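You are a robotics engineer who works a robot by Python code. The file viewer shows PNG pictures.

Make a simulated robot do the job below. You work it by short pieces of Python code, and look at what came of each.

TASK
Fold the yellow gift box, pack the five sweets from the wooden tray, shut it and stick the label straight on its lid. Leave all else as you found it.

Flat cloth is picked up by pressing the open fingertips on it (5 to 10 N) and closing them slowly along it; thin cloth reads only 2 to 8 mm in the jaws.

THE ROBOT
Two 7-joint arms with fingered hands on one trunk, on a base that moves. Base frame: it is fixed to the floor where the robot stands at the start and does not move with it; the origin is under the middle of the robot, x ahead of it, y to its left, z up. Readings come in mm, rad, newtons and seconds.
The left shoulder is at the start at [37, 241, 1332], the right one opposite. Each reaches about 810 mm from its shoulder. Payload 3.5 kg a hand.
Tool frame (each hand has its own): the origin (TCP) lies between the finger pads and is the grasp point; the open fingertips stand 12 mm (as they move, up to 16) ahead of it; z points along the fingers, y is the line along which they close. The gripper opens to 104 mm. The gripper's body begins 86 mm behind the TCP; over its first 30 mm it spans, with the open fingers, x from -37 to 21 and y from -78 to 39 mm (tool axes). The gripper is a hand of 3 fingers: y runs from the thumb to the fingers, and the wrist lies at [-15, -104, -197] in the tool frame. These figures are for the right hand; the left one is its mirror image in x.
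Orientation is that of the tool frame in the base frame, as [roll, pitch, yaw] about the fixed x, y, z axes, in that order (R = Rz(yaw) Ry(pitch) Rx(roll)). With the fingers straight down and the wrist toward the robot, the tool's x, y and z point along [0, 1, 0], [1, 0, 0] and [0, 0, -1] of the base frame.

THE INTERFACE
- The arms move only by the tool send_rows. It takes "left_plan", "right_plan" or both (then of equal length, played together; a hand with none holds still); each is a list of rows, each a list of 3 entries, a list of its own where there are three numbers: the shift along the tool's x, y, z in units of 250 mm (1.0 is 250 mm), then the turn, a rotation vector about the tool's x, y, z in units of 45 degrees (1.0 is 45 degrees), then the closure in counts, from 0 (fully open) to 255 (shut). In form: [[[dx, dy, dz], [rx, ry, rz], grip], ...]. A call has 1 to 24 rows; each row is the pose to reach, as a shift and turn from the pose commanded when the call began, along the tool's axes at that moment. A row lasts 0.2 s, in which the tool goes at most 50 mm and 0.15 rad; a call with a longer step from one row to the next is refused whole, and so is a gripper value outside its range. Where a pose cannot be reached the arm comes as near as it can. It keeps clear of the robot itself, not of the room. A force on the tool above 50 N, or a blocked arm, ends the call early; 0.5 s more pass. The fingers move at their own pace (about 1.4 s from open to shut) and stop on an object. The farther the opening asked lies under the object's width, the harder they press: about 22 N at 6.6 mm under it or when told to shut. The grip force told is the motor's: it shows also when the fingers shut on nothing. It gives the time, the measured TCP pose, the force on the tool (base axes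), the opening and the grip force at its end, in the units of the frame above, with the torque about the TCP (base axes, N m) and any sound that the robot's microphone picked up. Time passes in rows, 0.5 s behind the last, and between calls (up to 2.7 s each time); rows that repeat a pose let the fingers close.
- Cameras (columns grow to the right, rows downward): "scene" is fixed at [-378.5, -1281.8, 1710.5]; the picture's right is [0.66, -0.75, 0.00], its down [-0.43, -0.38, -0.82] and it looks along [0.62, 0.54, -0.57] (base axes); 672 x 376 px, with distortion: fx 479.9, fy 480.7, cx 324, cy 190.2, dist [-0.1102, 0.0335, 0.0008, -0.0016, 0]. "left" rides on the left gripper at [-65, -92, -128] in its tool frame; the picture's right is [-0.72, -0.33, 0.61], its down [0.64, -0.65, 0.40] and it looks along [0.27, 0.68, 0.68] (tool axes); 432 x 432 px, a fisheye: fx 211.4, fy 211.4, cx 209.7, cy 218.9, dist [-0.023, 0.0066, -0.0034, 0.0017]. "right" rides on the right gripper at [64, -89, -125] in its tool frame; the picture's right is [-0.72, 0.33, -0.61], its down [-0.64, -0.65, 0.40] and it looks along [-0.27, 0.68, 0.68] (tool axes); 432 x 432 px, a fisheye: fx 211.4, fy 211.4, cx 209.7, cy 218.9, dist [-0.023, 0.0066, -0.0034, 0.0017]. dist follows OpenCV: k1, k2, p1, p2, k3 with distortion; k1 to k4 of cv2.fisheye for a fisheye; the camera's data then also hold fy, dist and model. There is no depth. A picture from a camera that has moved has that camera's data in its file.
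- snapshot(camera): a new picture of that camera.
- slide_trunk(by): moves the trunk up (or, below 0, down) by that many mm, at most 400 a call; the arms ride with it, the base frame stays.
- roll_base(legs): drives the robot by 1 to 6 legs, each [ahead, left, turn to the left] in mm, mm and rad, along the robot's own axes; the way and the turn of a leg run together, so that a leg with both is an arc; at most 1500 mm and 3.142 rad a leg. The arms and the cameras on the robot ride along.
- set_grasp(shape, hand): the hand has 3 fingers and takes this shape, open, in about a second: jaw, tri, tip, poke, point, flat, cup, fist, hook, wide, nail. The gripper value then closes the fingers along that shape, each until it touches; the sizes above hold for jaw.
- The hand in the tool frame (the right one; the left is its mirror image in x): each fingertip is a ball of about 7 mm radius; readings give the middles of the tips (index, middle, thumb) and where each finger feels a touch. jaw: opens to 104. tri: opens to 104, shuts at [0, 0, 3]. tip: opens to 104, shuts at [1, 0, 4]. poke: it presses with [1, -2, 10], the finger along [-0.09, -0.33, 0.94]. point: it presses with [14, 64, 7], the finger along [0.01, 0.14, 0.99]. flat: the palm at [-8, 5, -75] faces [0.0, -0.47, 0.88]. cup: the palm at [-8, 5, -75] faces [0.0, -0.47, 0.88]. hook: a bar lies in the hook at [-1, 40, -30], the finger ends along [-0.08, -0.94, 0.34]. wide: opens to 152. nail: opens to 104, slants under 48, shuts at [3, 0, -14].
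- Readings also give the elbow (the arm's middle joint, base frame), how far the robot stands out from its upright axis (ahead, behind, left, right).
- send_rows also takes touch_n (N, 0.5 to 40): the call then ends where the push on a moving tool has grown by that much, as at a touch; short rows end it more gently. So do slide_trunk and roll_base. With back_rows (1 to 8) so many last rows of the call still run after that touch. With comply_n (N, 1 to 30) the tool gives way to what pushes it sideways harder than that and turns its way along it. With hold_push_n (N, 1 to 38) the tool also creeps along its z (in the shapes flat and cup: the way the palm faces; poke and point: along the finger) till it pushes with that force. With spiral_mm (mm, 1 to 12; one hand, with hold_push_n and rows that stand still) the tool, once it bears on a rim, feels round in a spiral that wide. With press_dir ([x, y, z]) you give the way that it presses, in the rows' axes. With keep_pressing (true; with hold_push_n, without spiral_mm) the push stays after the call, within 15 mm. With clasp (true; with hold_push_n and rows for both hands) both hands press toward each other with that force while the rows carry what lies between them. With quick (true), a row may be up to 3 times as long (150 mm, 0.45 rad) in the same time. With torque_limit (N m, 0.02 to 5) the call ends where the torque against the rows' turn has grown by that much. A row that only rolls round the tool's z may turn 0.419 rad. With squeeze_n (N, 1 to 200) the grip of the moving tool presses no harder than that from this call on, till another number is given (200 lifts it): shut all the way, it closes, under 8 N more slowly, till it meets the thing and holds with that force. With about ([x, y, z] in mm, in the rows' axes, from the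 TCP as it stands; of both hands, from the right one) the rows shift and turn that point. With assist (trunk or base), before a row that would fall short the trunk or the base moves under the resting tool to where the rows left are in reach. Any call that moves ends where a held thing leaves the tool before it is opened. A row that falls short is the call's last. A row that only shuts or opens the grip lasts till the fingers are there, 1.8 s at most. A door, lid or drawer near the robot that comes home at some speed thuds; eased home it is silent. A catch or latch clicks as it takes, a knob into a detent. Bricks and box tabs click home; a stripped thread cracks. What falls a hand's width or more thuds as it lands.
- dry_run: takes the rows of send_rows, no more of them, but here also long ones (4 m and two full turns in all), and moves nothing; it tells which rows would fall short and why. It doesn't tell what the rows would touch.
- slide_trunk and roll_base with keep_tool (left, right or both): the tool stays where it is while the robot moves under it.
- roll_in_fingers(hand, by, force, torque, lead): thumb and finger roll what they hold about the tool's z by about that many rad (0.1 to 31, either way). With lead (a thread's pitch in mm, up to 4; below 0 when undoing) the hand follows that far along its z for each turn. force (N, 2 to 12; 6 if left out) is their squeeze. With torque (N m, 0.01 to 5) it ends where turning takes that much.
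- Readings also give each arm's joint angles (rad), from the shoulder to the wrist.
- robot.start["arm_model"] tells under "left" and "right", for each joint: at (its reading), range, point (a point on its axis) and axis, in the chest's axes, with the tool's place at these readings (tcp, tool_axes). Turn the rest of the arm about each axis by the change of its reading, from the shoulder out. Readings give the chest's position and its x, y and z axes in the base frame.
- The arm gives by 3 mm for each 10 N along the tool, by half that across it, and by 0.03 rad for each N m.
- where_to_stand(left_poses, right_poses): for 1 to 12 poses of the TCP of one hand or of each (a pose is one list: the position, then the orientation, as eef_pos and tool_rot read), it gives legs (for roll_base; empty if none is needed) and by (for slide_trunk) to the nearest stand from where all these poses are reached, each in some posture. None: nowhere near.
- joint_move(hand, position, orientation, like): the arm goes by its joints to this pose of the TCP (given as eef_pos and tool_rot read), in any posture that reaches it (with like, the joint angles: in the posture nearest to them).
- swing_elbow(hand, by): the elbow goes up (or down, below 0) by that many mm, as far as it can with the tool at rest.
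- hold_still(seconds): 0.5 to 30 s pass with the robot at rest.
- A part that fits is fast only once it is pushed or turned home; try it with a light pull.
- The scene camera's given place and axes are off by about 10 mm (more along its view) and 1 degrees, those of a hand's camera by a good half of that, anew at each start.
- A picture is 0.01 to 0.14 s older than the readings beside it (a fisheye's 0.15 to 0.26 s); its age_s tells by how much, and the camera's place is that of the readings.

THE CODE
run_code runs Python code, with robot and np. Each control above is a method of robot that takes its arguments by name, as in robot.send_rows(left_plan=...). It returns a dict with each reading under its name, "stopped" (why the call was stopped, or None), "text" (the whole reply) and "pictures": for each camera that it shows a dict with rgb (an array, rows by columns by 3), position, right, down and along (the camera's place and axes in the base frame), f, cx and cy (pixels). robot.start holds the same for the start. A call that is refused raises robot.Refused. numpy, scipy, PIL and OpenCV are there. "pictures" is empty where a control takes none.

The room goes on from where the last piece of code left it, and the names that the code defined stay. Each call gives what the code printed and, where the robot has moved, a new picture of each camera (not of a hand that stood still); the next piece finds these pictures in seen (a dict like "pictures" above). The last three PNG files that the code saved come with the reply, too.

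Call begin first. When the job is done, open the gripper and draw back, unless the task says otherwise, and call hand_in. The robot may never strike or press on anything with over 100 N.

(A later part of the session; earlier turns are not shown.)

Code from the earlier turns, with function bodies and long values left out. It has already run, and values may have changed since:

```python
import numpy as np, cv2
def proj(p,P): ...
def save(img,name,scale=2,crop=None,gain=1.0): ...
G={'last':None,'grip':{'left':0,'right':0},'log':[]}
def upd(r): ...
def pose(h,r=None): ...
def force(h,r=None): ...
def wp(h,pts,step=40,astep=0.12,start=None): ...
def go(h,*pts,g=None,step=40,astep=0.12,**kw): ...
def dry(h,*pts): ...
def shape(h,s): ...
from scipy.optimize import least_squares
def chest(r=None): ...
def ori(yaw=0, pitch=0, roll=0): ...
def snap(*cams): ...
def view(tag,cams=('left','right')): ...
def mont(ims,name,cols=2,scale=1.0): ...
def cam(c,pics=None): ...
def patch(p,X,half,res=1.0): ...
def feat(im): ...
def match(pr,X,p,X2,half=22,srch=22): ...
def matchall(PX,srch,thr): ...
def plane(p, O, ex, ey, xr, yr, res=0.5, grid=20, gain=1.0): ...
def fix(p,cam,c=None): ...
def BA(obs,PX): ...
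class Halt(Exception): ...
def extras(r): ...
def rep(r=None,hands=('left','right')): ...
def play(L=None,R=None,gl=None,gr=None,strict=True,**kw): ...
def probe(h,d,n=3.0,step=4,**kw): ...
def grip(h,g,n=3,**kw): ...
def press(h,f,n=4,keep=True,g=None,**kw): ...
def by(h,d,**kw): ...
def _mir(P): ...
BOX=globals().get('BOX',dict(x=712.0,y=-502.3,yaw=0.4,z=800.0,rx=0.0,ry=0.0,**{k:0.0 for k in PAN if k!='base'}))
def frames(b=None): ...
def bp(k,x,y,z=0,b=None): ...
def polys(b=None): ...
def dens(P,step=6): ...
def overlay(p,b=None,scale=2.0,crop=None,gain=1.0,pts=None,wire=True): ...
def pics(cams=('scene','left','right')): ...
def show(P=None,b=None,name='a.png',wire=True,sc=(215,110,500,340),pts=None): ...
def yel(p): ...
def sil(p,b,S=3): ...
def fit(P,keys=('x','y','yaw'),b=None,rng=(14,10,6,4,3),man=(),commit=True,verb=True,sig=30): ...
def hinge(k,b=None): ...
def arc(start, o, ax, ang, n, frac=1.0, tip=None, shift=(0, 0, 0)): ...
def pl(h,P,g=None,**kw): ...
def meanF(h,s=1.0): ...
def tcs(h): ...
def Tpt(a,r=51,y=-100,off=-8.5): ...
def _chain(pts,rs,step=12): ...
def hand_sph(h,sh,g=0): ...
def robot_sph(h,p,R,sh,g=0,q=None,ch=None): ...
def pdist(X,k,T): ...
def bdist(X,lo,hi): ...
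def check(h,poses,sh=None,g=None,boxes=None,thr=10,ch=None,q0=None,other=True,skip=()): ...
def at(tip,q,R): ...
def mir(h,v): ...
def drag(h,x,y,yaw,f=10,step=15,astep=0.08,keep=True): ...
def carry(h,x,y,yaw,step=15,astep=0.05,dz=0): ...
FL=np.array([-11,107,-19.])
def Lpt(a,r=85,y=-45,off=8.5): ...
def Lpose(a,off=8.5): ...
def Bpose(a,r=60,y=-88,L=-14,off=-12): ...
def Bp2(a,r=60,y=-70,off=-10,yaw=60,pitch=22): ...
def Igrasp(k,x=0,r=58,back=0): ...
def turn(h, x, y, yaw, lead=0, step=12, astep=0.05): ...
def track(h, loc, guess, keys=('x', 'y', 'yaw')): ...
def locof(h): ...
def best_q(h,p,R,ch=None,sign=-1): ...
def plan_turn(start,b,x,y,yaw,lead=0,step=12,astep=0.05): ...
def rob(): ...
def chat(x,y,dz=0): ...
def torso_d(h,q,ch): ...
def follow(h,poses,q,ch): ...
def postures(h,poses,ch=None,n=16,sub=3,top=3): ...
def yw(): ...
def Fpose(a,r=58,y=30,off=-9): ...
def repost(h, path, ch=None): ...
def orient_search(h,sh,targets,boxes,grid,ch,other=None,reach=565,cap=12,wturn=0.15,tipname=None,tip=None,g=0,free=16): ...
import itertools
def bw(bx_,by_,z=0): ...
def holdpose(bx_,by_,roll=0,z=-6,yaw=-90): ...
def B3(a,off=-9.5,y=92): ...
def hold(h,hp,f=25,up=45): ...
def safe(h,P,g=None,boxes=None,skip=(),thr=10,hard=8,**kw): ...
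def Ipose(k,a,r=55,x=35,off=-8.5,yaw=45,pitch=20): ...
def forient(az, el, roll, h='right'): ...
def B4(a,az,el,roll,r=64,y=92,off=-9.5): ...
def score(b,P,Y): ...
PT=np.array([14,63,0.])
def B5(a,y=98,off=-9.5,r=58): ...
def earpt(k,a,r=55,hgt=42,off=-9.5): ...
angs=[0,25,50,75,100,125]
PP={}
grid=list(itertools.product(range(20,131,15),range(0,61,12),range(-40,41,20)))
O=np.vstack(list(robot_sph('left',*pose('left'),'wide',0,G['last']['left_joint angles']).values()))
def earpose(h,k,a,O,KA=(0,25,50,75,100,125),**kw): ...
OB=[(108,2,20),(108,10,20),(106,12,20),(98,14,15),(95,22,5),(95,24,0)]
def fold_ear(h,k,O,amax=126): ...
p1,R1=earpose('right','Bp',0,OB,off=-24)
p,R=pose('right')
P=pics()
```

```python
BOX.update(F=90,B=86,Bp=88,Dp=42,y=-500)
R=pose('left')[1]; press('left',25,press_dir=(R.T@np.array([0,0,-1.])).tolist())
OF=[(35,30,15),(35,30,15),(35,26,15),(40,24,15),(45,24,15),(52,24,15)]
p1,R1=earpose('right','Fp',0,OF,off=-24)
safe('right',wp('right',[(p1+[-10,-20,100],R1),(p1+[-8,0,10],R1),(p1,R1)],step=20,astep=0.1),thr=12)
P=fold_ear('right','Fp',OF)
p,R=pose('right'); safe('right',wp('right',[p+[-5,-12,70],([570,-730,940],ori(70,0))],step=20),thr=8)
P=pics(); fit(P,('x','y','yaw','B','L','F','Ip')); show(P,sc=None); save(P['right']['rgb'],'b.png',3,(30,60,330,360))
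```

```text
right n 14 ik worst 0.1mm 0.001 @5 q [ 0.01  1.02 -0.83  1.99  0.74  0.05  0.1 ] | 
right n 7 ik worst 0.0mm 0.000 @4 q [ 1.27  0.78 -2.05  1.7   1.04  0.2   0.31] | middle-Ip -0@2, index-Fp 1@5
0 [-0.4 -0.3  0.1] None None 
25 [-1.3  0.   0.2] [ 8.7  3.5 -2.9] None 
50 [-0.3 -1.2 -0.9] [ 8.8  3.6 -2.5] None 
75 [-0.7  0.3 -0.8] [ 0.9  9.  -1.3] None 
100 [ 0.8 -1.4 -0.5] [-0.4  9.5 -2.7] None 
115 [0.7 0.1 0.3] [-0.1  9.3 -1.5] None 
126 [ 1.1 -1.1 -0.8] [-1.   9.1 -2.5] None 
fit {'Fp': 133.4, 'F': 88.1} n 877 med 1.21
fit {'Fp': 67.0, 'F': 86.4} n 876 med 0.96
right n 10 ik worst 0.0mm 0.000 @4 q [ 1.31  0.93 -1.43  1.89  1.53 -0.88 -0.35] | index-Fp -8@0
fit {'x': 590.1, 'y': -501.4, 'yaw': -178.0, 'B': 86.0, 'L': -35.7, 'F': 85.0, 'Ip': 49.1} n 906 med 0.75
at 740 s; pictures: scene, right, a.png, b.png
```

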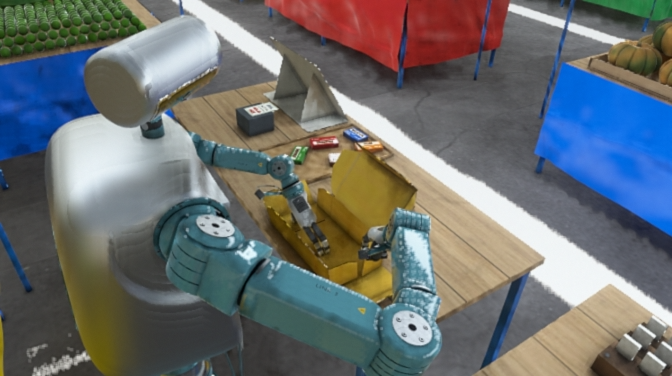

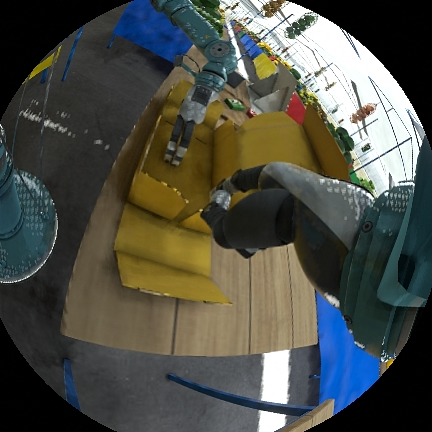

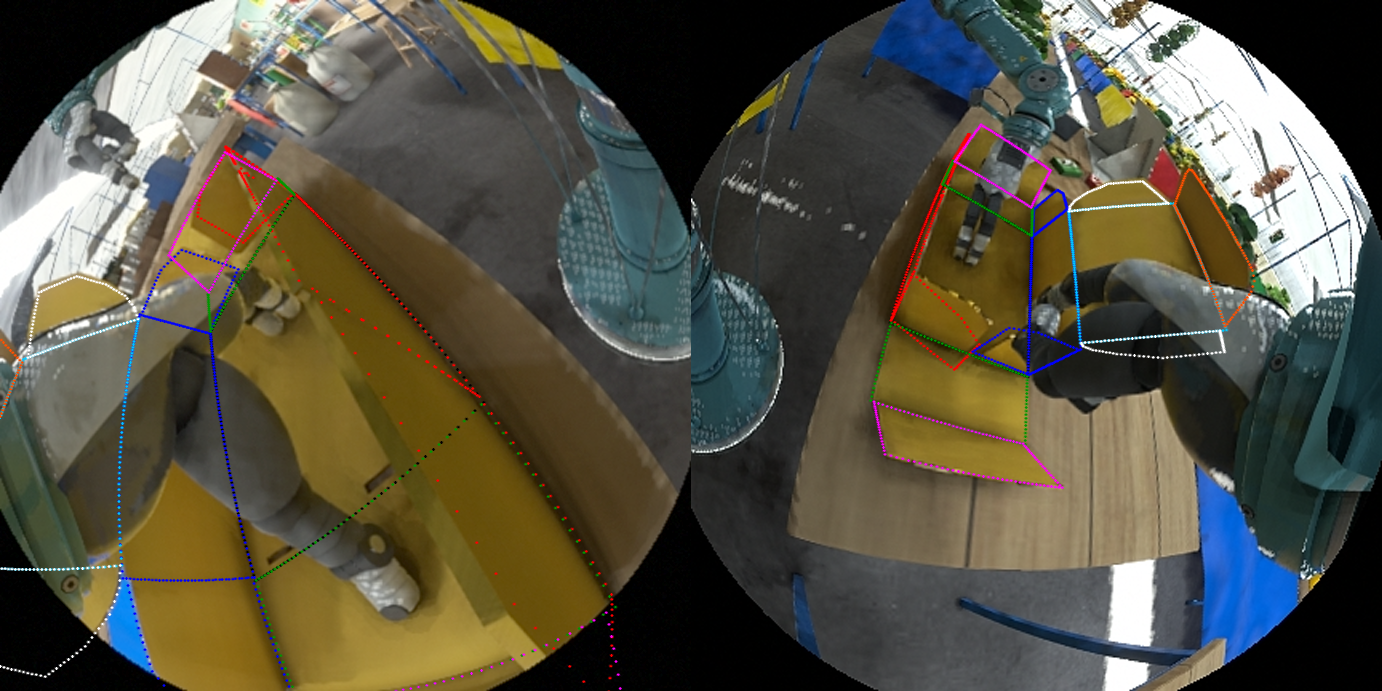

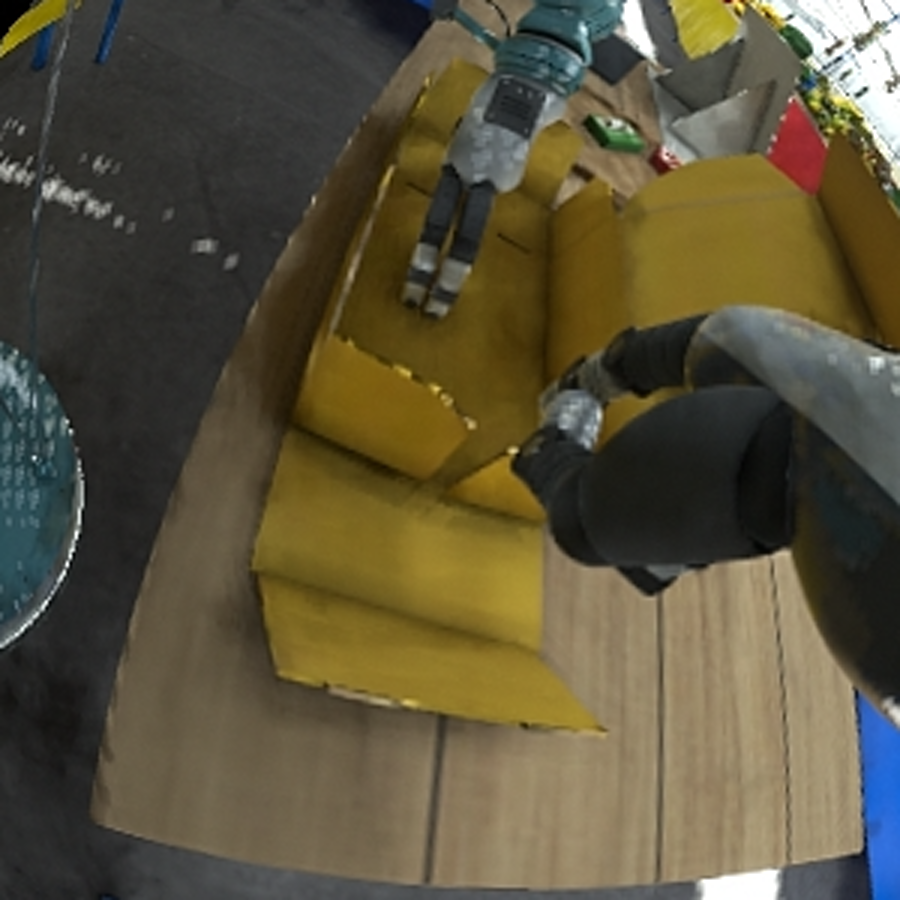

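```python
BOX.update(Fp=91,F=86,B=86,Sp=0,Ip=49)
def side_keys(h): return ('Sp','Ip',1) if h=='right' else ('Sm','Im',-1)
def sidept(h,S,I,r,off=-9.5,x=-5):
    kS,kI,s=side_keys(h); b=dict(BOX,**{kS:S,kI:I})
    return bp(kS,x,s*(125+r),off,b) if r<=80 else bp(kI,x,s*(125+r),off,b), b
def side_flat(h,S,I,r,el,off=-9.5,az=85):
    q,b=sidept(h,S,I,r,off); s=side_keys(h)[2]
    return at(mir(h,FL),q,forient(s*az+yw(),el,0,h)),b
def phase1(h,I0):
    K=[(0,I0,106,24),(8,I0+4,106,24),(18,I0+6,105,23),(28,I0+6,102,22),(34,I0+2,86,20),(38,I0,72,18),(50,I0,68,18),(65,I0,68,20),(78,I0,68,22),(88,I0,68,25),
       (88,I0,79,28),(88,I0+3,86,32),(88,I0+8,105,36),(88,I0+14,130,40),(89,80,134,46),(89,95,135,55),(89,108,135,62),(88,118,135,68)]
    out=[side_flat(h,*k) for k in K]; return [o[0] for o in out],[o[1] for o in out],K
path,bx,K=phase1('right',49)
p1,R1=path[0]; out=bw(0,1)-bw(0,0)
app=wp('right',[(p1+out*75+[0,0,110],R1),(p1+out*70+[0,0,12],R1),(p1+out*10+[0,0,0],R1)],step=20)
q=check('right',app,sh='flat'); check('right',path,sh='flat',boxes=bx,q0=q,thr=8); print(dry('right',*app[::4],*path)[:300]); print(G['last']['right_joint angles'])
```

```text
right n 19 ik worst 0.0mm 0.000 @14 q [ 0.78  0.73 -0.92  1.04  1.94 -1.18 -1.68] | middle-table 8@18, middle-Ip 9@18
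right n 18 ik worst 0.1mm 0.001 @0 q [ 1.28  0.34 -1.35  1.5   1.23 -1.56 -0.41] | middle-Ip 1@1, middle-Sp 1@10, middle-Bp 4@9, index-Ip 6@5, index-Sp 6@5
every row is in reach
right fingertips at the last pose, as now bent (base frame): [[345.0, -770.0, 875.0], [358.0, -804.0, 961.0], [337.0, -779.0, 915.0]]
[1.25, 0.925, -1.342, 1.899, 1.496, -0.925, -0.344]
at 740 s; pictures: scene
```

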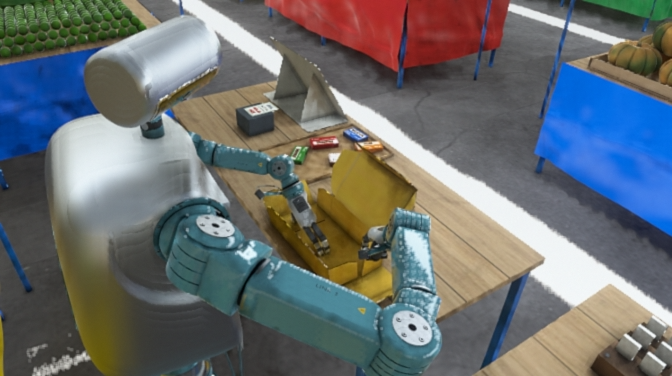

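```python
go('right',([560,-800,950],ori(80,5))); shape('right','flat')
app=wp('right',[(p1+out*75+[0,0,110],R1),(p1+out*70+[0,0,14],R1),(p1+out*10+[0,0,1],R1)],step=20)
safe('right',app[:-7]); r=safe('right',app[-7:],touch_n=6); rep(hands=['right'])
def run_side(h,idx,lim=8):
    for i in idx:
        r=go(h,path[i],step=7,astep=0.06,touch_n=lim); print(K[i],np.round(force(h),1),tcs(h),(r['stopped'] or '')[:25])
        if r['stopped']: return i
run_side('right',range(0,10))
P=pics(); BOX.update(Sp=86); fit(P,('x','y','yaw','Sp','Ip')); show(P);
```

```text
right n 9 ik worst 0.0mm 0.000 @6 q [ 0.92  0.93 -1.02  1.1   2.1  -1.28 -1.68] | 
right n 7 ik worst 0.0mm 0.000 @2 q [ 0.82  0.76 -1.02  1.04  2.01 -1.15 -1.69] | middle-Ip 8@6, middle-table 9@6
t=749.5 stop= {'left_still pressing with': 25, 'left_touch': [[-7.8, 84.8, -9.7], [7.4, 86.9, -6.4], [-0.5, -85.0, -12.9]], 'stops so far': '2, the hardest at 64 N'}
  R [ 585.5 -841.5  777.3] z [ 0.01  0.18 -0.98] y [0.06 0.98 0.18] F [ 1.2  0.3 -0.1] gap 0.2 gf 0.1
(0, 49, 106, 24) [ 0.7 -0.7  0.2] [None, None, None] 
(8, 53, 106, 24) [ 0.1 -0.6 -0.6] [None, array([-4. ,  8.5, -1.2]), None] 
(18, 55, 105, 23) [-0.9 -1.8 -0.9] [None, array([-4.2,  8.2, -0.1]), None] 
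(28, 55, 102, 22) [ 0.5 -2.2 -0.8] [None, array([-3.5,  8.2,  1.4]), None] 
(34, 51, 86, 20) [ 0.6 -3.3  1.4] [None, array([-3.6,  9.7,  4.5]), None] 
(38, 49, 72, 18) [ 0.7 -4.2  0.3] [None, array([-0.1,  3.7, -2.5]), None] 
(50, 49, 68, 18) [ 0.9 -2.   2.9] [None, array([-0.2,  3.7, -3.4]), None] 
(65, 49, 68, 20) [-0.2 -1.6  0.7] [None, array([-1. ,  4.8, -4.8]), None] 
(78, 49, 68, 22) [ 0.2 -1.   0.9] [None, array([-0.3,  3.1, -4.2]), None] 
(88, 49, 68, 25) [-1.1 -1.6 -0.2] [None, array([ 0.1,  1.5, -4.2]), None] 
fit {'x': 590.1, 'y': -496.5, 'yaw': -178.5, 'Sp': 83.0, 'Ip': 52.7} n 603 med 0.91
at 762 s; pictures: scene, right, a.png, as.png
```

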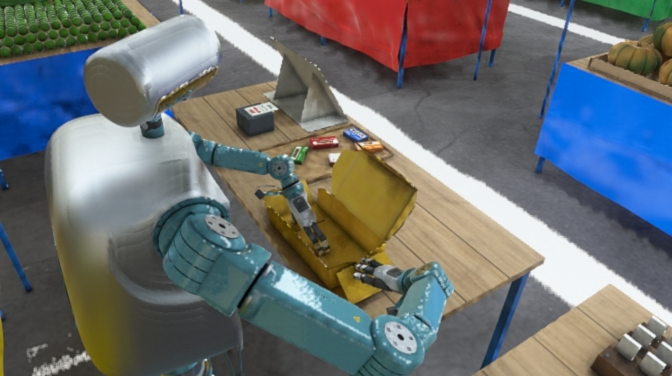

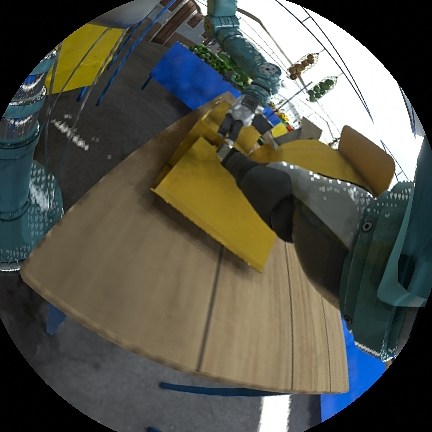

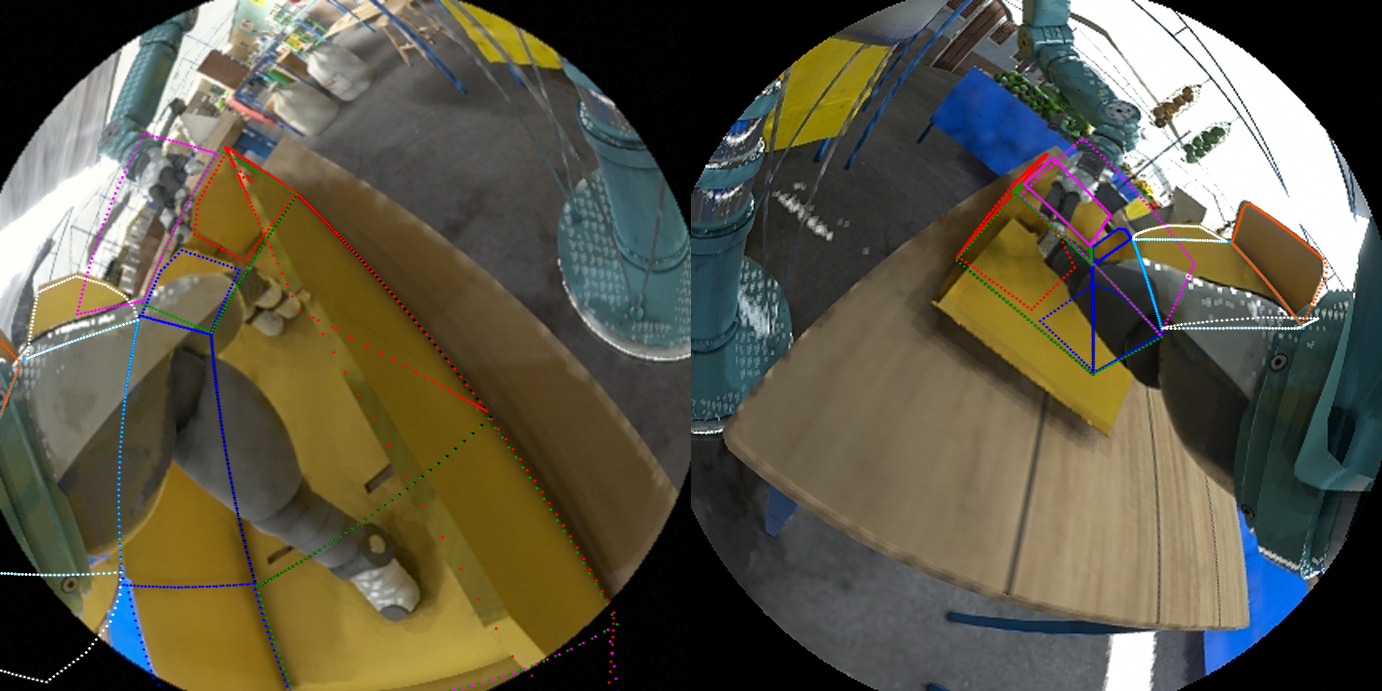

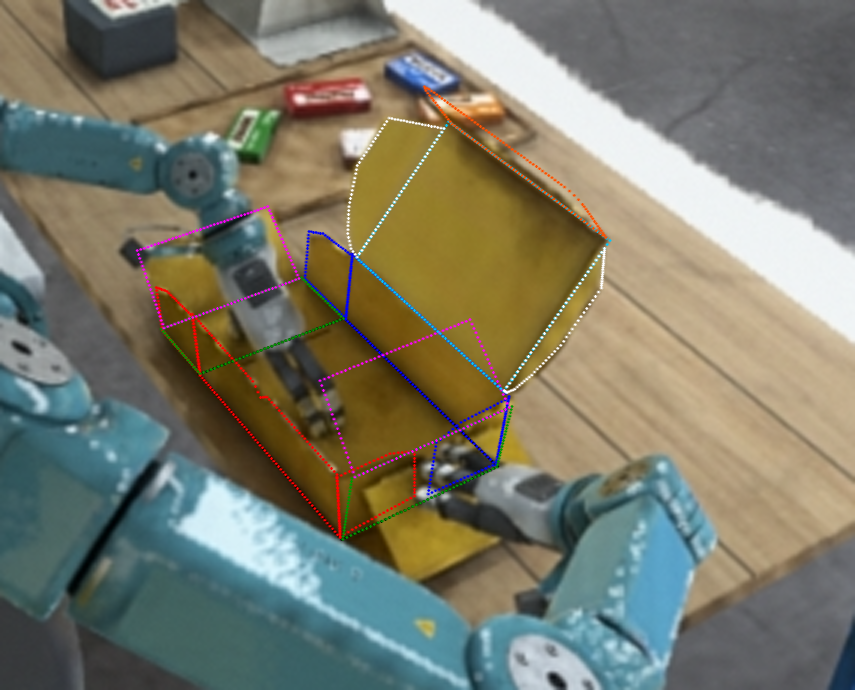

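```python
p,R=pose('right'); r=go('right',p+out*30+[0,0,30],p+out*75+[0,0,60],([560,-800,950],ori(80,5)),step=12); rep(hands=['right'])
shape('right','jaw')
P=pics(); Y={c:yel(q)>0.19 for c,q in P.items()}
c=sorted([(score(dict(BOX,Sp=S,Ip=I),P,Y),S,I) for S in (0,5,10,20) for I in range(60,131,10)])[::-1]; print(c[:4])
BOX.update(Sp=c[0][1],Ip=c[0][2]); fit(P,('x','y','yaw','Sp','Ip')); show(P);
```

```text
t=765.7 stop= {'left_still pressing with': 25, 'left_touch': [[-8.2, 84.7, -9.0], [6.9, 86.9, -5.7], [-0.6, -84.1, -11.7]], 'stops so far': '2, the hardest at 64 N'}
  R [ 559.8 -799.4  950.7] z [ 0.02  0.08 -1.  ] y [0.16 0.98 0.09] F [-0.2  0.8 -0.3] gap 0.2 gf 0.1
[(np.float64(2.178924464714235), 0, 60), (np.float64(2.1771826023811767), 0, 70), (np.float64(2.1755748504647334), 0, 80), (np.float64(2.1750401581339416), 0, 90)]
fit {'x': 589.4, 'y': -498.0, 'yaw': -178.4, 'Sp': 2.8, 'Ip': 85.0} n 1020 med 0.91
at 767 s; pictures: scene, right, a.png, as.png
```

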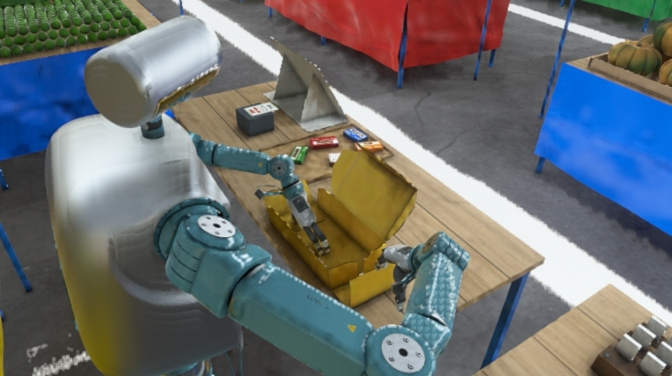

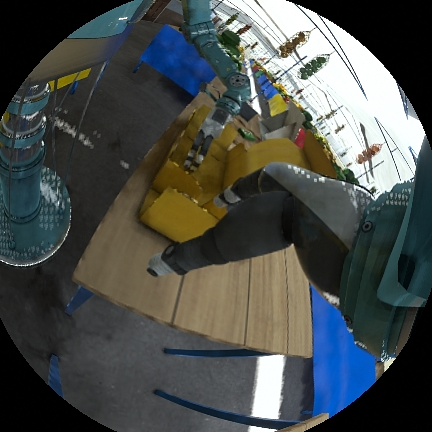

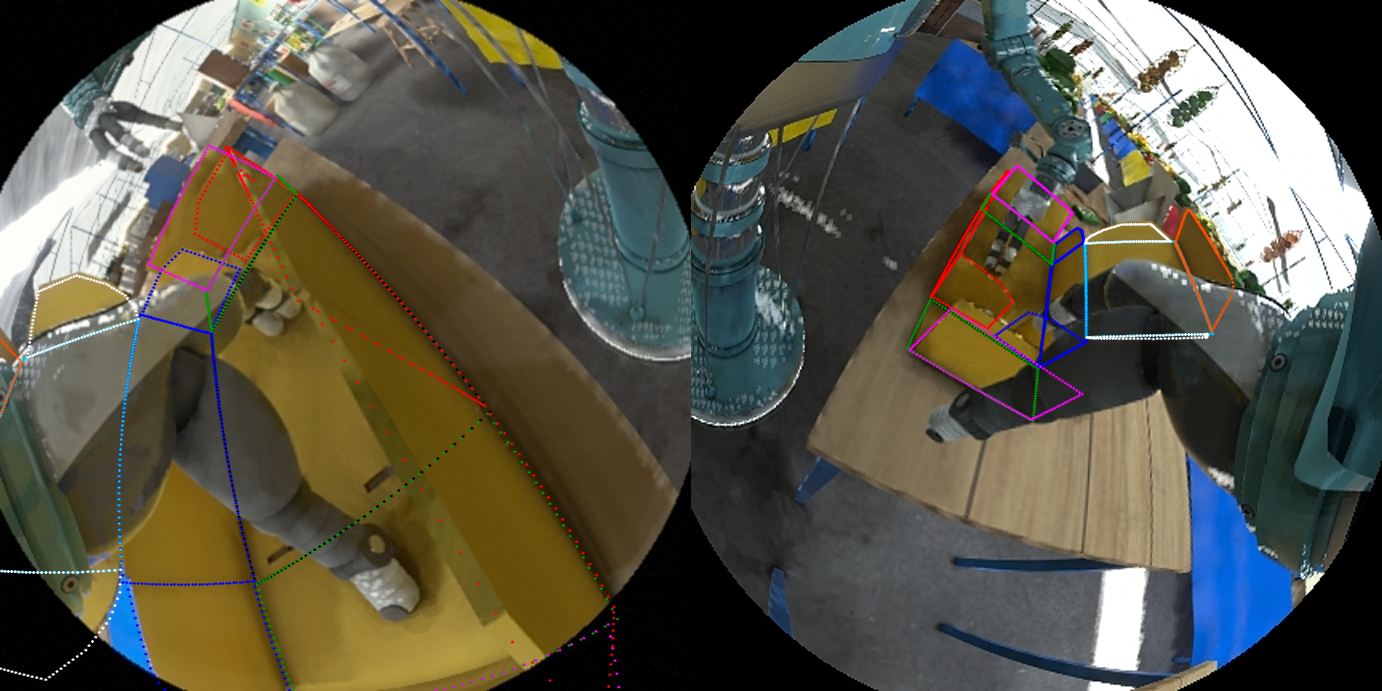

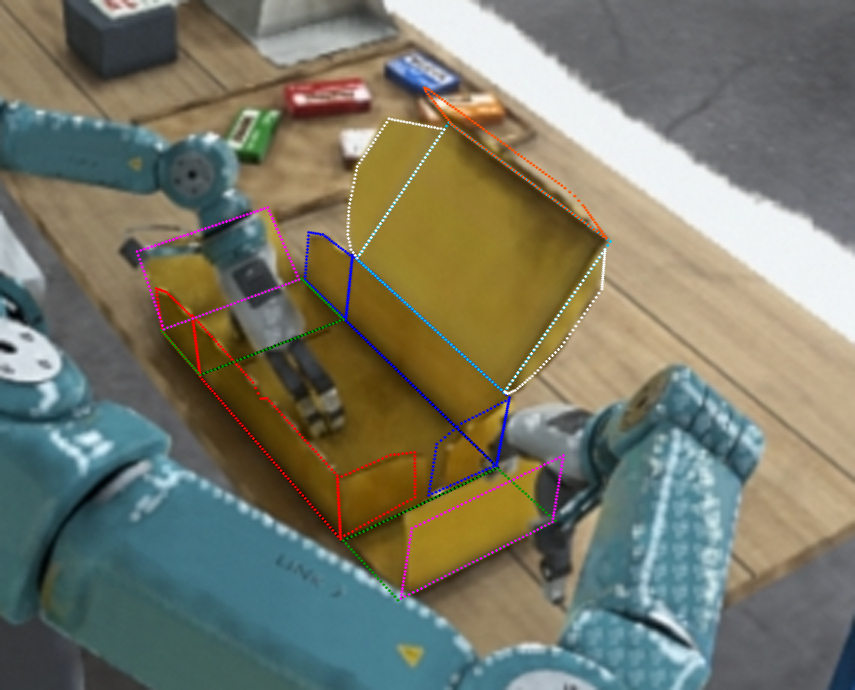

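```python
BOX.update(Sp=2,Ip=94)
def side_pinch(h,S,I,pitch,r=58,x=0,back=0,dyaw=0):
    kS,kI,s=side_keys(h); b=dict(BOX,**{kS:S,kI:I}); R=ori(s*(90+dyaw)+yw(),pitch)
    return (bp(kI,x,s*(205+r),0,b)-R[:,2]*back,R),b
KP=[(2,94,-2),(15,88,-8),(30,82,-15),(45,76,-21),(60,70,-26),(75,63,-30),(88,57,-33)]
out_=[side_pinch('right',*k) for k in KP]; path=[o[0] for o in out_]; bx=[o[1] for o in out_]
app=wp('right',[side_pinch('right',*KP[0],back=70)[0],path[0]],step=20)
q=check('right',app,g=150); check('right',path,g=240,boxes=bx,q0=q); print(dry('right',*app[::3],*path)[:300])
```

```text
right n 10 ik worst 0.0mm 0.000 @5 q [ 1.16  0.64 -1.34  1.47  1.66 -1.05 -0.95] | 
right n 7 ik worst 0.1mm 0.000 @2 q [ 1.45  0.04 -1.56  1.2   1.39 -1.43 -0.44] | thumb-Ip -0@6, middle-Ip 2@0, index-Ip 2@0
every row is in reach
right fingertips at the last pose, as now bent (base frame): [[388.0, -690.0, 879.0], [405.0, -695.0, 878.0], [359.0, -782.0, 942.0]]
at 767 s; pictures: scene
```

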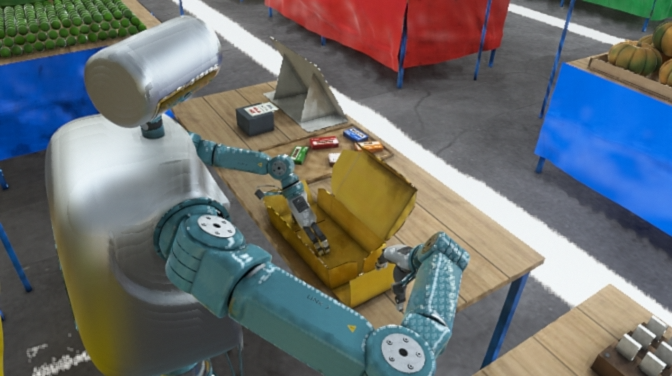

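```python
KP=[(2,94,-2),(15,90,-10),(30,85,-19),(45,80,-27),(60,76,-34),(75,72,-41),(87,70,-46)]
out_=[side_pinch('right',*k) for k in KP]; path=[o[0] for o in out_]; bx=[o[1] for o in out_]
safe('right',app,150); grip('right',255,2,squeeze_n=14); rep(hands=['right'])
check('right',path,g=240,boxes=bx,skip=('Ip',))
for k,p_ in zip(KP[1:],path[1:]):
    r=go('right',p_,step=7,astep=0.06); print(k,np.round(force('right'),1),r['right_finger_gap'],r['stopped'])
    if np.linalg.norm(force('right'))>9: break
P=pics(); BOX.update(Sp=k[0],Ip=k[1]); fit(P,('x','y','yaw','Sp','Ip')); show(P);
```

```text
right n 10 ik worst 0.0mm 0.000 @5 q [ 1.16  0.64 -1.34  1.47  1.66 -1.05 -0.95] | 
t=771.5 stop= {'left_mean force': [-0.7, 0.62, 25.56], 'left_still pressing with': 25, 'left_touch': [[-8.9, 86.4, -9.5], [7.2, 87.3, -6.1], [-0.4, -85.1, -11.9]], 'right_mean force': [-0.04, -0.22, 0.0], 'right_touch': [[5.2, 0.0, 2.8], [-10.0, -0.2, 4.1], [1.2, -2.8, 2.5]], 'stops so far': '2, the hardest at 64 N'}
  R [ 595.  -698.6  862.2] z [-0.   -0.04 -1.  ] y [-0.02  1.   -0.04] F [ 0.1  0.3 -0.8] gap 0.1 gf 13.9
right n 7 ik worst 0.1mm 0.001 @2 q [ 1.48 -0.17 -1.71  0.93  1.4  -1.52 -0.47] | 
(15, 90, -10) [ 0.6 -0.4 -1.9] 0.0 None
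(30, 85, -19) [ 0.8  1.1 -1.8] 0.0 None
(45, 80, -27) [ 0.4 -0.4 -2. ] 0.4 None
(60, 76, -34) [ 0.6 -0.1 -2. ] 0.0 None
(75, 72, -41) [-1.7 -2.4 -1.8] 0.0 None
(87, 70, -46) [-2.7 -5.5 -2.3] 0.1 None
fit {'x': 592.7, 'y': -500.6, 'yaw': -178.0, 'Sp': 91.9, 'Ip': 63.0} n 685 med 0.78
at 779 s; pictures: scene, right, a.png, as.png
```

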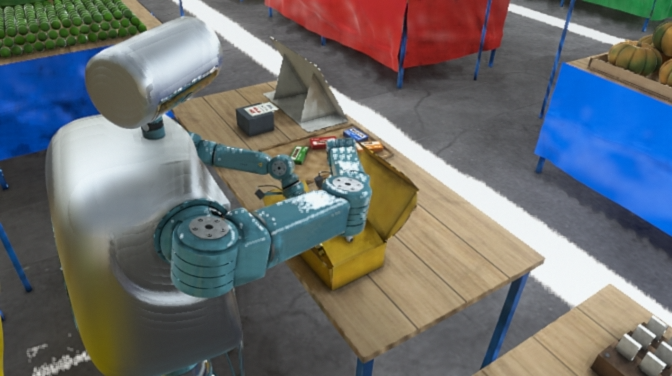

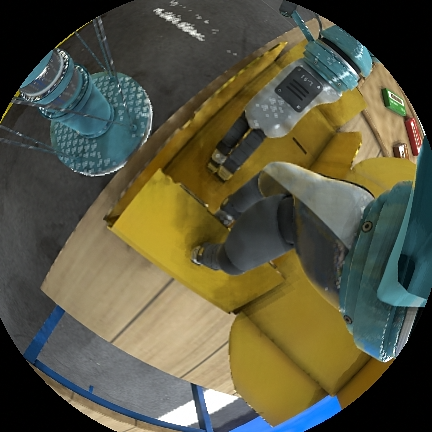

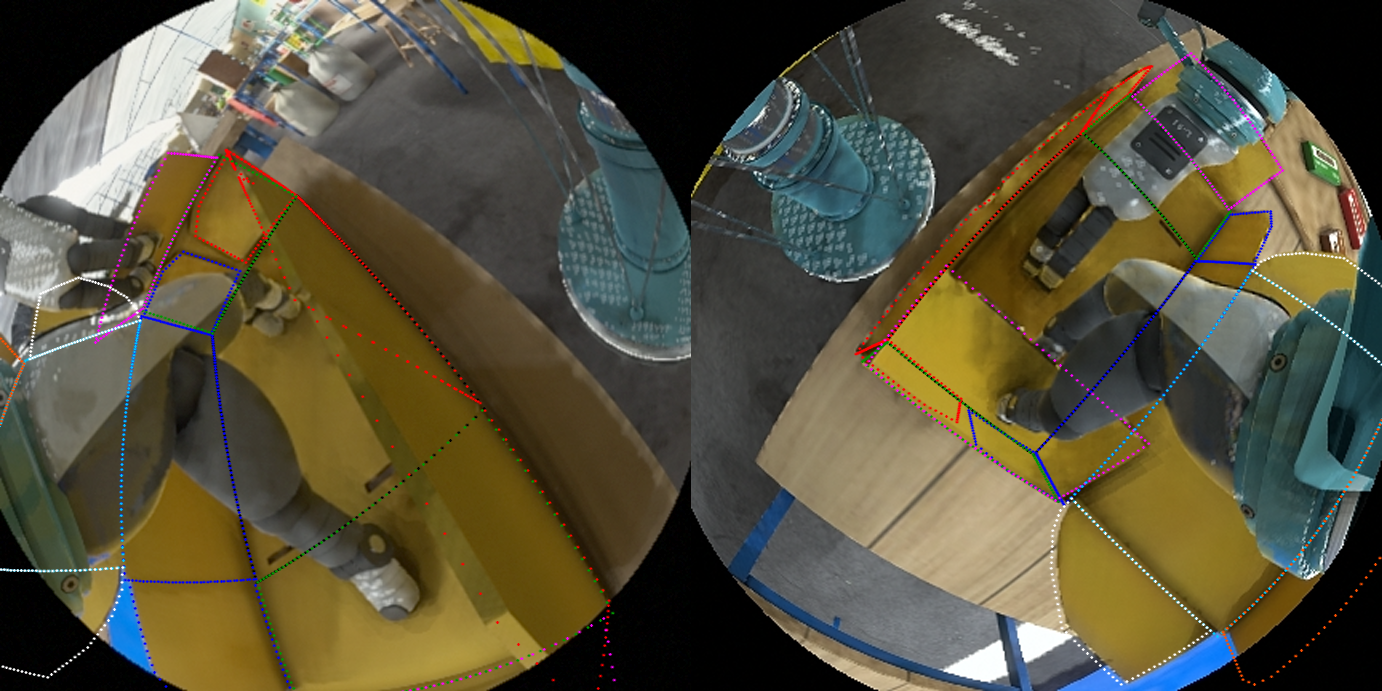

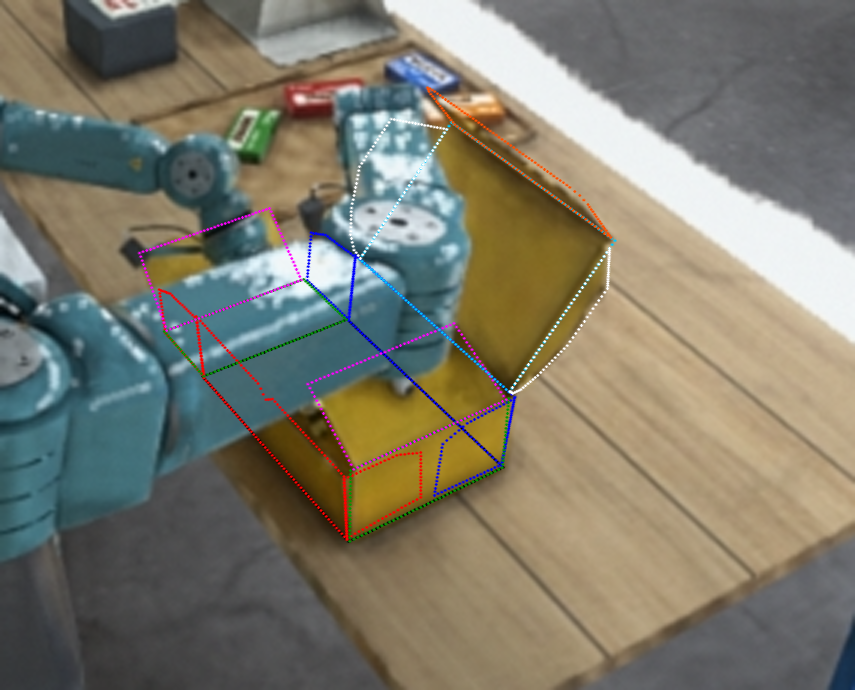

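```python
pl('right',wp('right',[side_pinch('right',75,72,-41)[0],side_pinch('right',64,75,-40)[0]],step=7,astep=0.06)); print(np.round(meanF('right'),1))
grip('right',140,3)
p,R=pose('right'); go('right',p-R[:,2]*45,p-R[:,2]*60+[0,0,10],step=12)
safe('right',wp('right',[([580,-640,1040],ori(90,-10)),([570,-740,990],ori(85,15))]))
P=pics(); Y={c:yel(q)>0.19 for c,q in P.items()}
c=sorted([(score(dict(BOX,Sp=S,Ip=I),P,Y),S,I) for S in (50,55,60,65,70) for I in range(50,101,10)])[::-1]; print(c[:4])
BOX.update(Sp=c[0][1],Ip=c[0][2]); fit(P,('x','y','yaw','Sp','Ip')); show(P);
```

```text
[-0.6 -0.2 -1.6]
right n 9 ik worst 0.1mm 0.000 @8 q [ 1.08  0.97 -1.02  1.77  1.95 -1.05 -0.95] | 
[(np.float64(1.987901956523772), 70, 80), (np.float64(1.9875358210734033), 65, 80), (np.float64(1.9866443170928456), 70, 70), (np.float64(1.985641566837135), 60, 80)]
fit {'x': 592.7, 'y': -502.1, 'yaw': -177.7, 'Sp': 83.4, 'Ip': 69.1} n 946 med 0.99
at 787 s; pictures: scene, right, a.png, as.png
```

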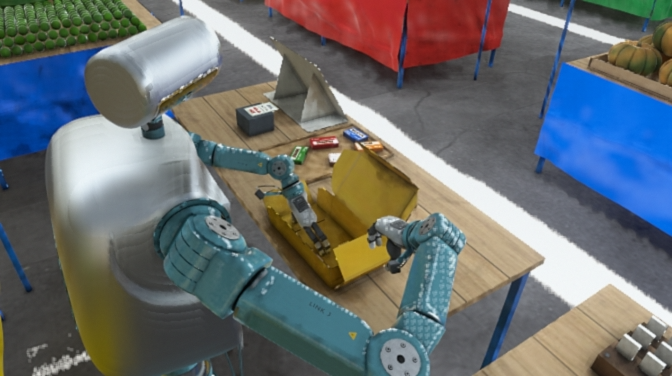

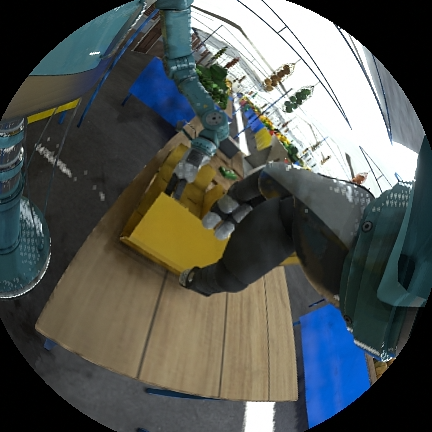

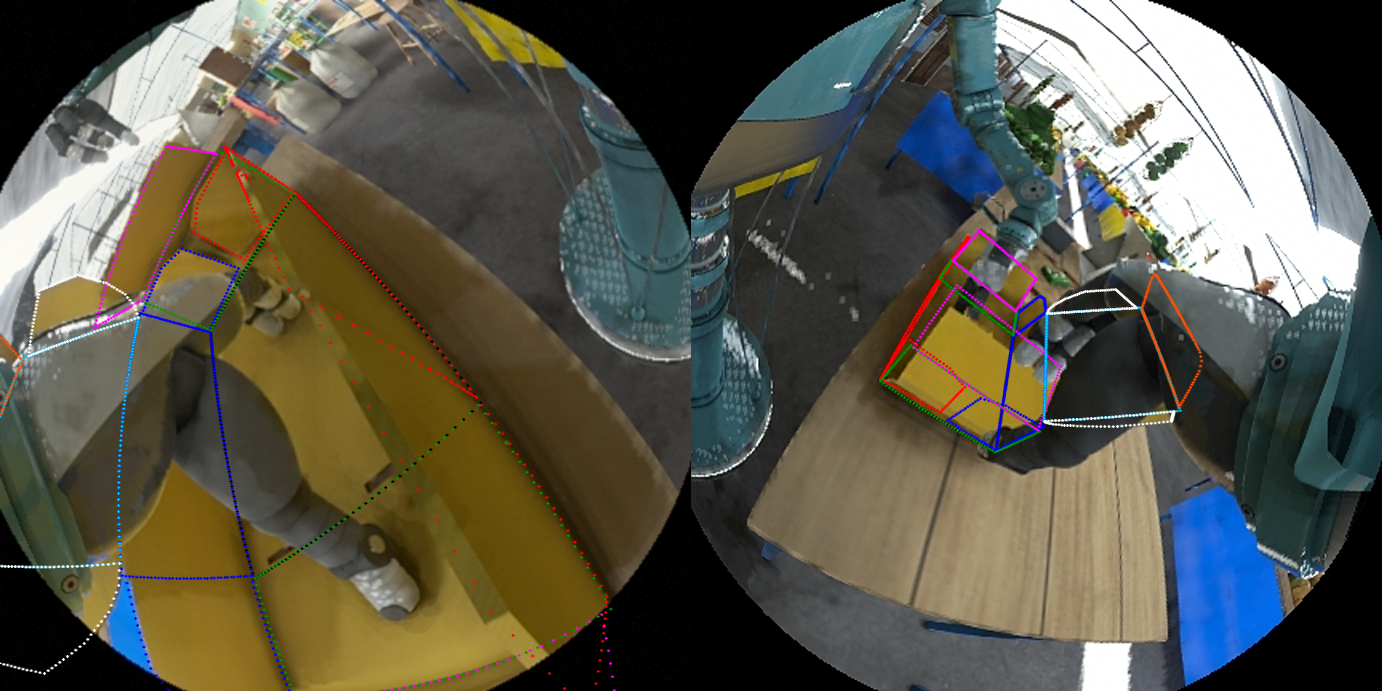

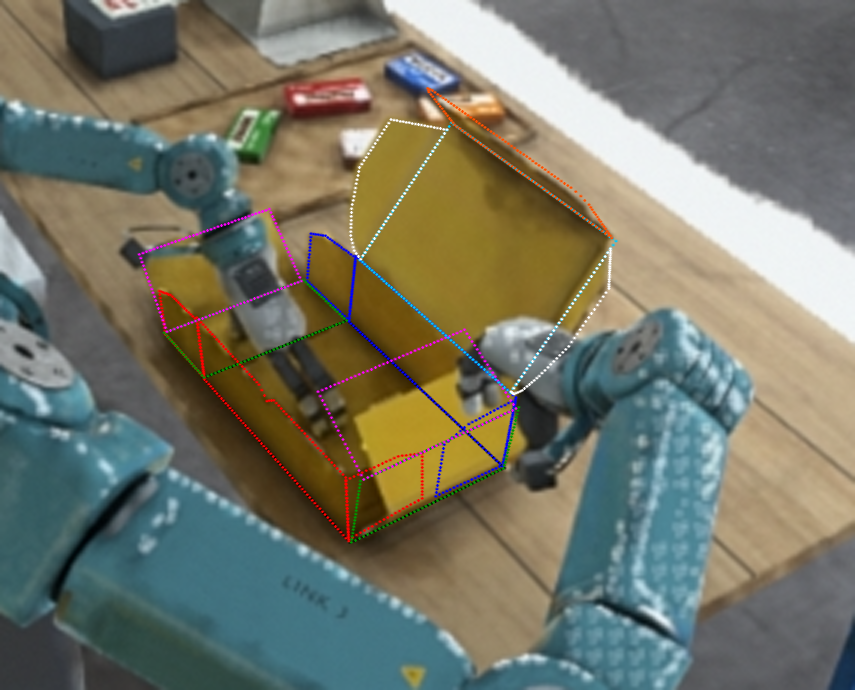

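```python
def sc_(x,y,crop=(215,110),s=3): return np.array([(x+.5)/s-.5+crop[0],(y+.5)/s-.5+crop[1]])
def lf_(x,y): return np.array([(x+.5)/1.6-.5,(y+.5)/1.6-.5])
def rt_(x,y): return lf_(x-691,y)
def mfit(P,man,keys):
    def f(v):
        b=dict(BOX,**dict(zip(keys,v))); return np.concatenate([proj(P[c],bp(k,x,y,0,b))[0]-uv for c,k,x,y,uv in man])
    s=least_squares(f,[BOX[k] for k in keys]); BOX.update(dict(zip(keys,s.x.tolist()))); print('mfit',dict(zip(keys,np.round(s.x,1))),np.round(s.fun,1))
BOX.update(Sp=55,Ip=85)
mfit(P,[('scene','Ip',76,287,sc_(355,407)),('scene','Ip',79,205,sc_(388,513)),('right','Ip',76,287,rt_(938,307)),('right','Ip',79,205,rt_(897,379))],('Sp','Ip'))
show(P);
```

```text
mfit {'Sp': np.float64(57.1), 'Ip': np.float64(86.8)} [-3.3  4.8 -0.3  1.   4.6 -0.6 -1.6 -0.2]
at 787 s; pictures: a.png, as.png
```

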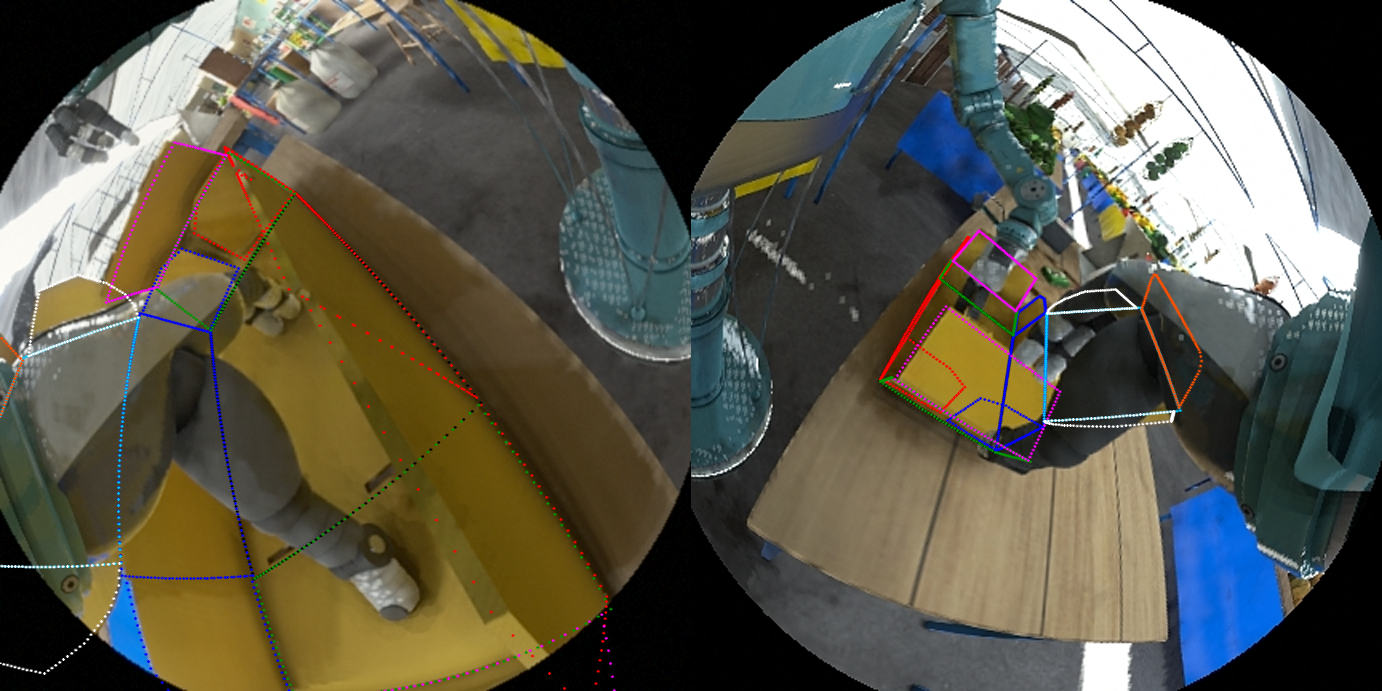

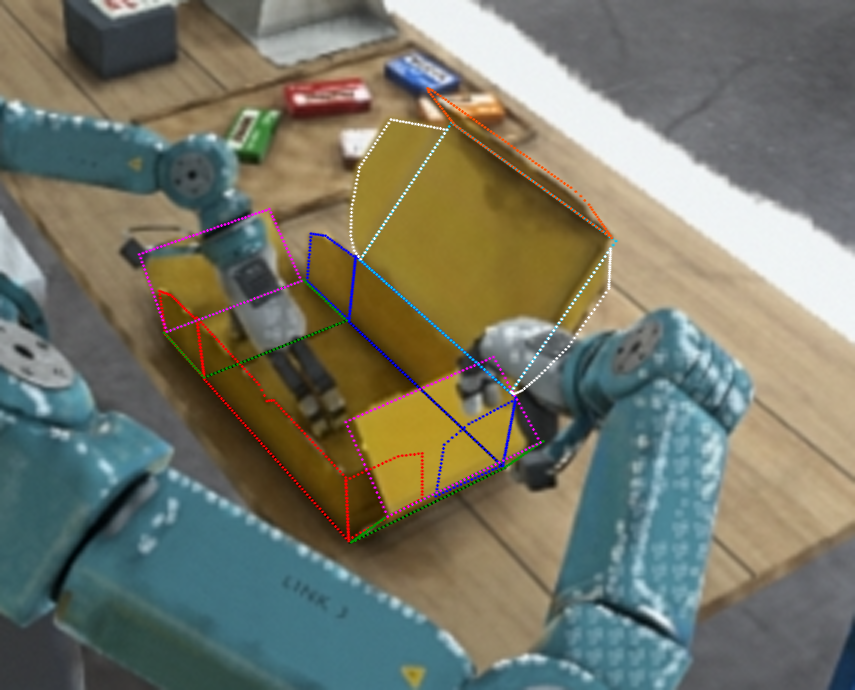

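```python
BOX.update(Sp=57,Ip=83,y=-501)
def sq_pose(h,S,I,r,d,offT=9,offF=9,x=0):
    kS,kI,s=side_keys(h); b=dict(BOX,**{kS:S,kI:I})
    T=bp(kS,x,s*(125+r),-offT,b); Fg=bp(kI,x,s*(205+d),-offF,b)
    v=Fg-T; L=np.linalg.norm(v); y=v/L; xax=-bw(s,0)+bw(0,0); xax=xax*(1 if True else -1)
    z=np.cross(xax,y)
    if z[2]>0: xax=-xax; z=-z
    R=np.array([xax,y,z]).T; gap=L-15; g=255*(1-gap/104)
    return ((T+Fg)/2-z*5,R),float(np.clip(g,0,255)),b
KQ=[(57,83,66,55,22,26),(57,83,64,55,10,24),(72,83,63,55,9,20),(88,83,62,55,9,14),(89,98,62,54,9,10),(89,113,60,53,9,10),(89,128,55,52,9,11),(89,143,48,52,9,12),(89,156,42,52,9,13),(89,168,37,52,9,14)]
def sq_plan(h,KQ):
    o=[sq_pose(h,*k) for k in KQ]; return [a[0] for a in o],[a[1] for a in o],[a[2] for a in o]
path,gs,bx=sq_plan('right',KQ)
print([(round(g),round(float(np.degrees(np.arcsin(p[1][2,1]))))) for p,g in zip(path,gs)])
p1,R1=path[0]; app=wp('right',[(p1-R1[:,2]*70,R1),(p1,R1)],step=20)
q=check('right',app,g=gs[0]); check('right',path,g=gs,boxes=bx,q0=q); print(dry('right',*app[::3],*path)[:200])
```

```text
[(79, 65), (102, 70), (108, 53), (113, 34), (127, 19), (139, 9), (153, 3), (169, -2), (188, -5), (209, -7)]
right n 12 ik worst 0.1mm 0.000 @5 q [ 0.79  0.21 -0.38  0.48  2.18 -1.72 -2.  ] | 
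right n 10 ik worst 44.1mm 0.246 @5 q [ 1.29 -0.22 -0.84  0.06  1.28 -1.39 -1.5 ] | fore-Dp -4@9, thumb-Sp -0@9, thumb-Ip -0@9, index-Ip 2@5, middle-Ip 2@5, thumb-Bp 3@9, thumb-Fp 7@9
right hand would fall short: row 6 (row 6: the arm is stretched; short by 3.0 mm and 0.035 rad; another posture of the arm reaches the last pose; with assist the robot looks for a place from which the
at 787 s; pictures: scene
```

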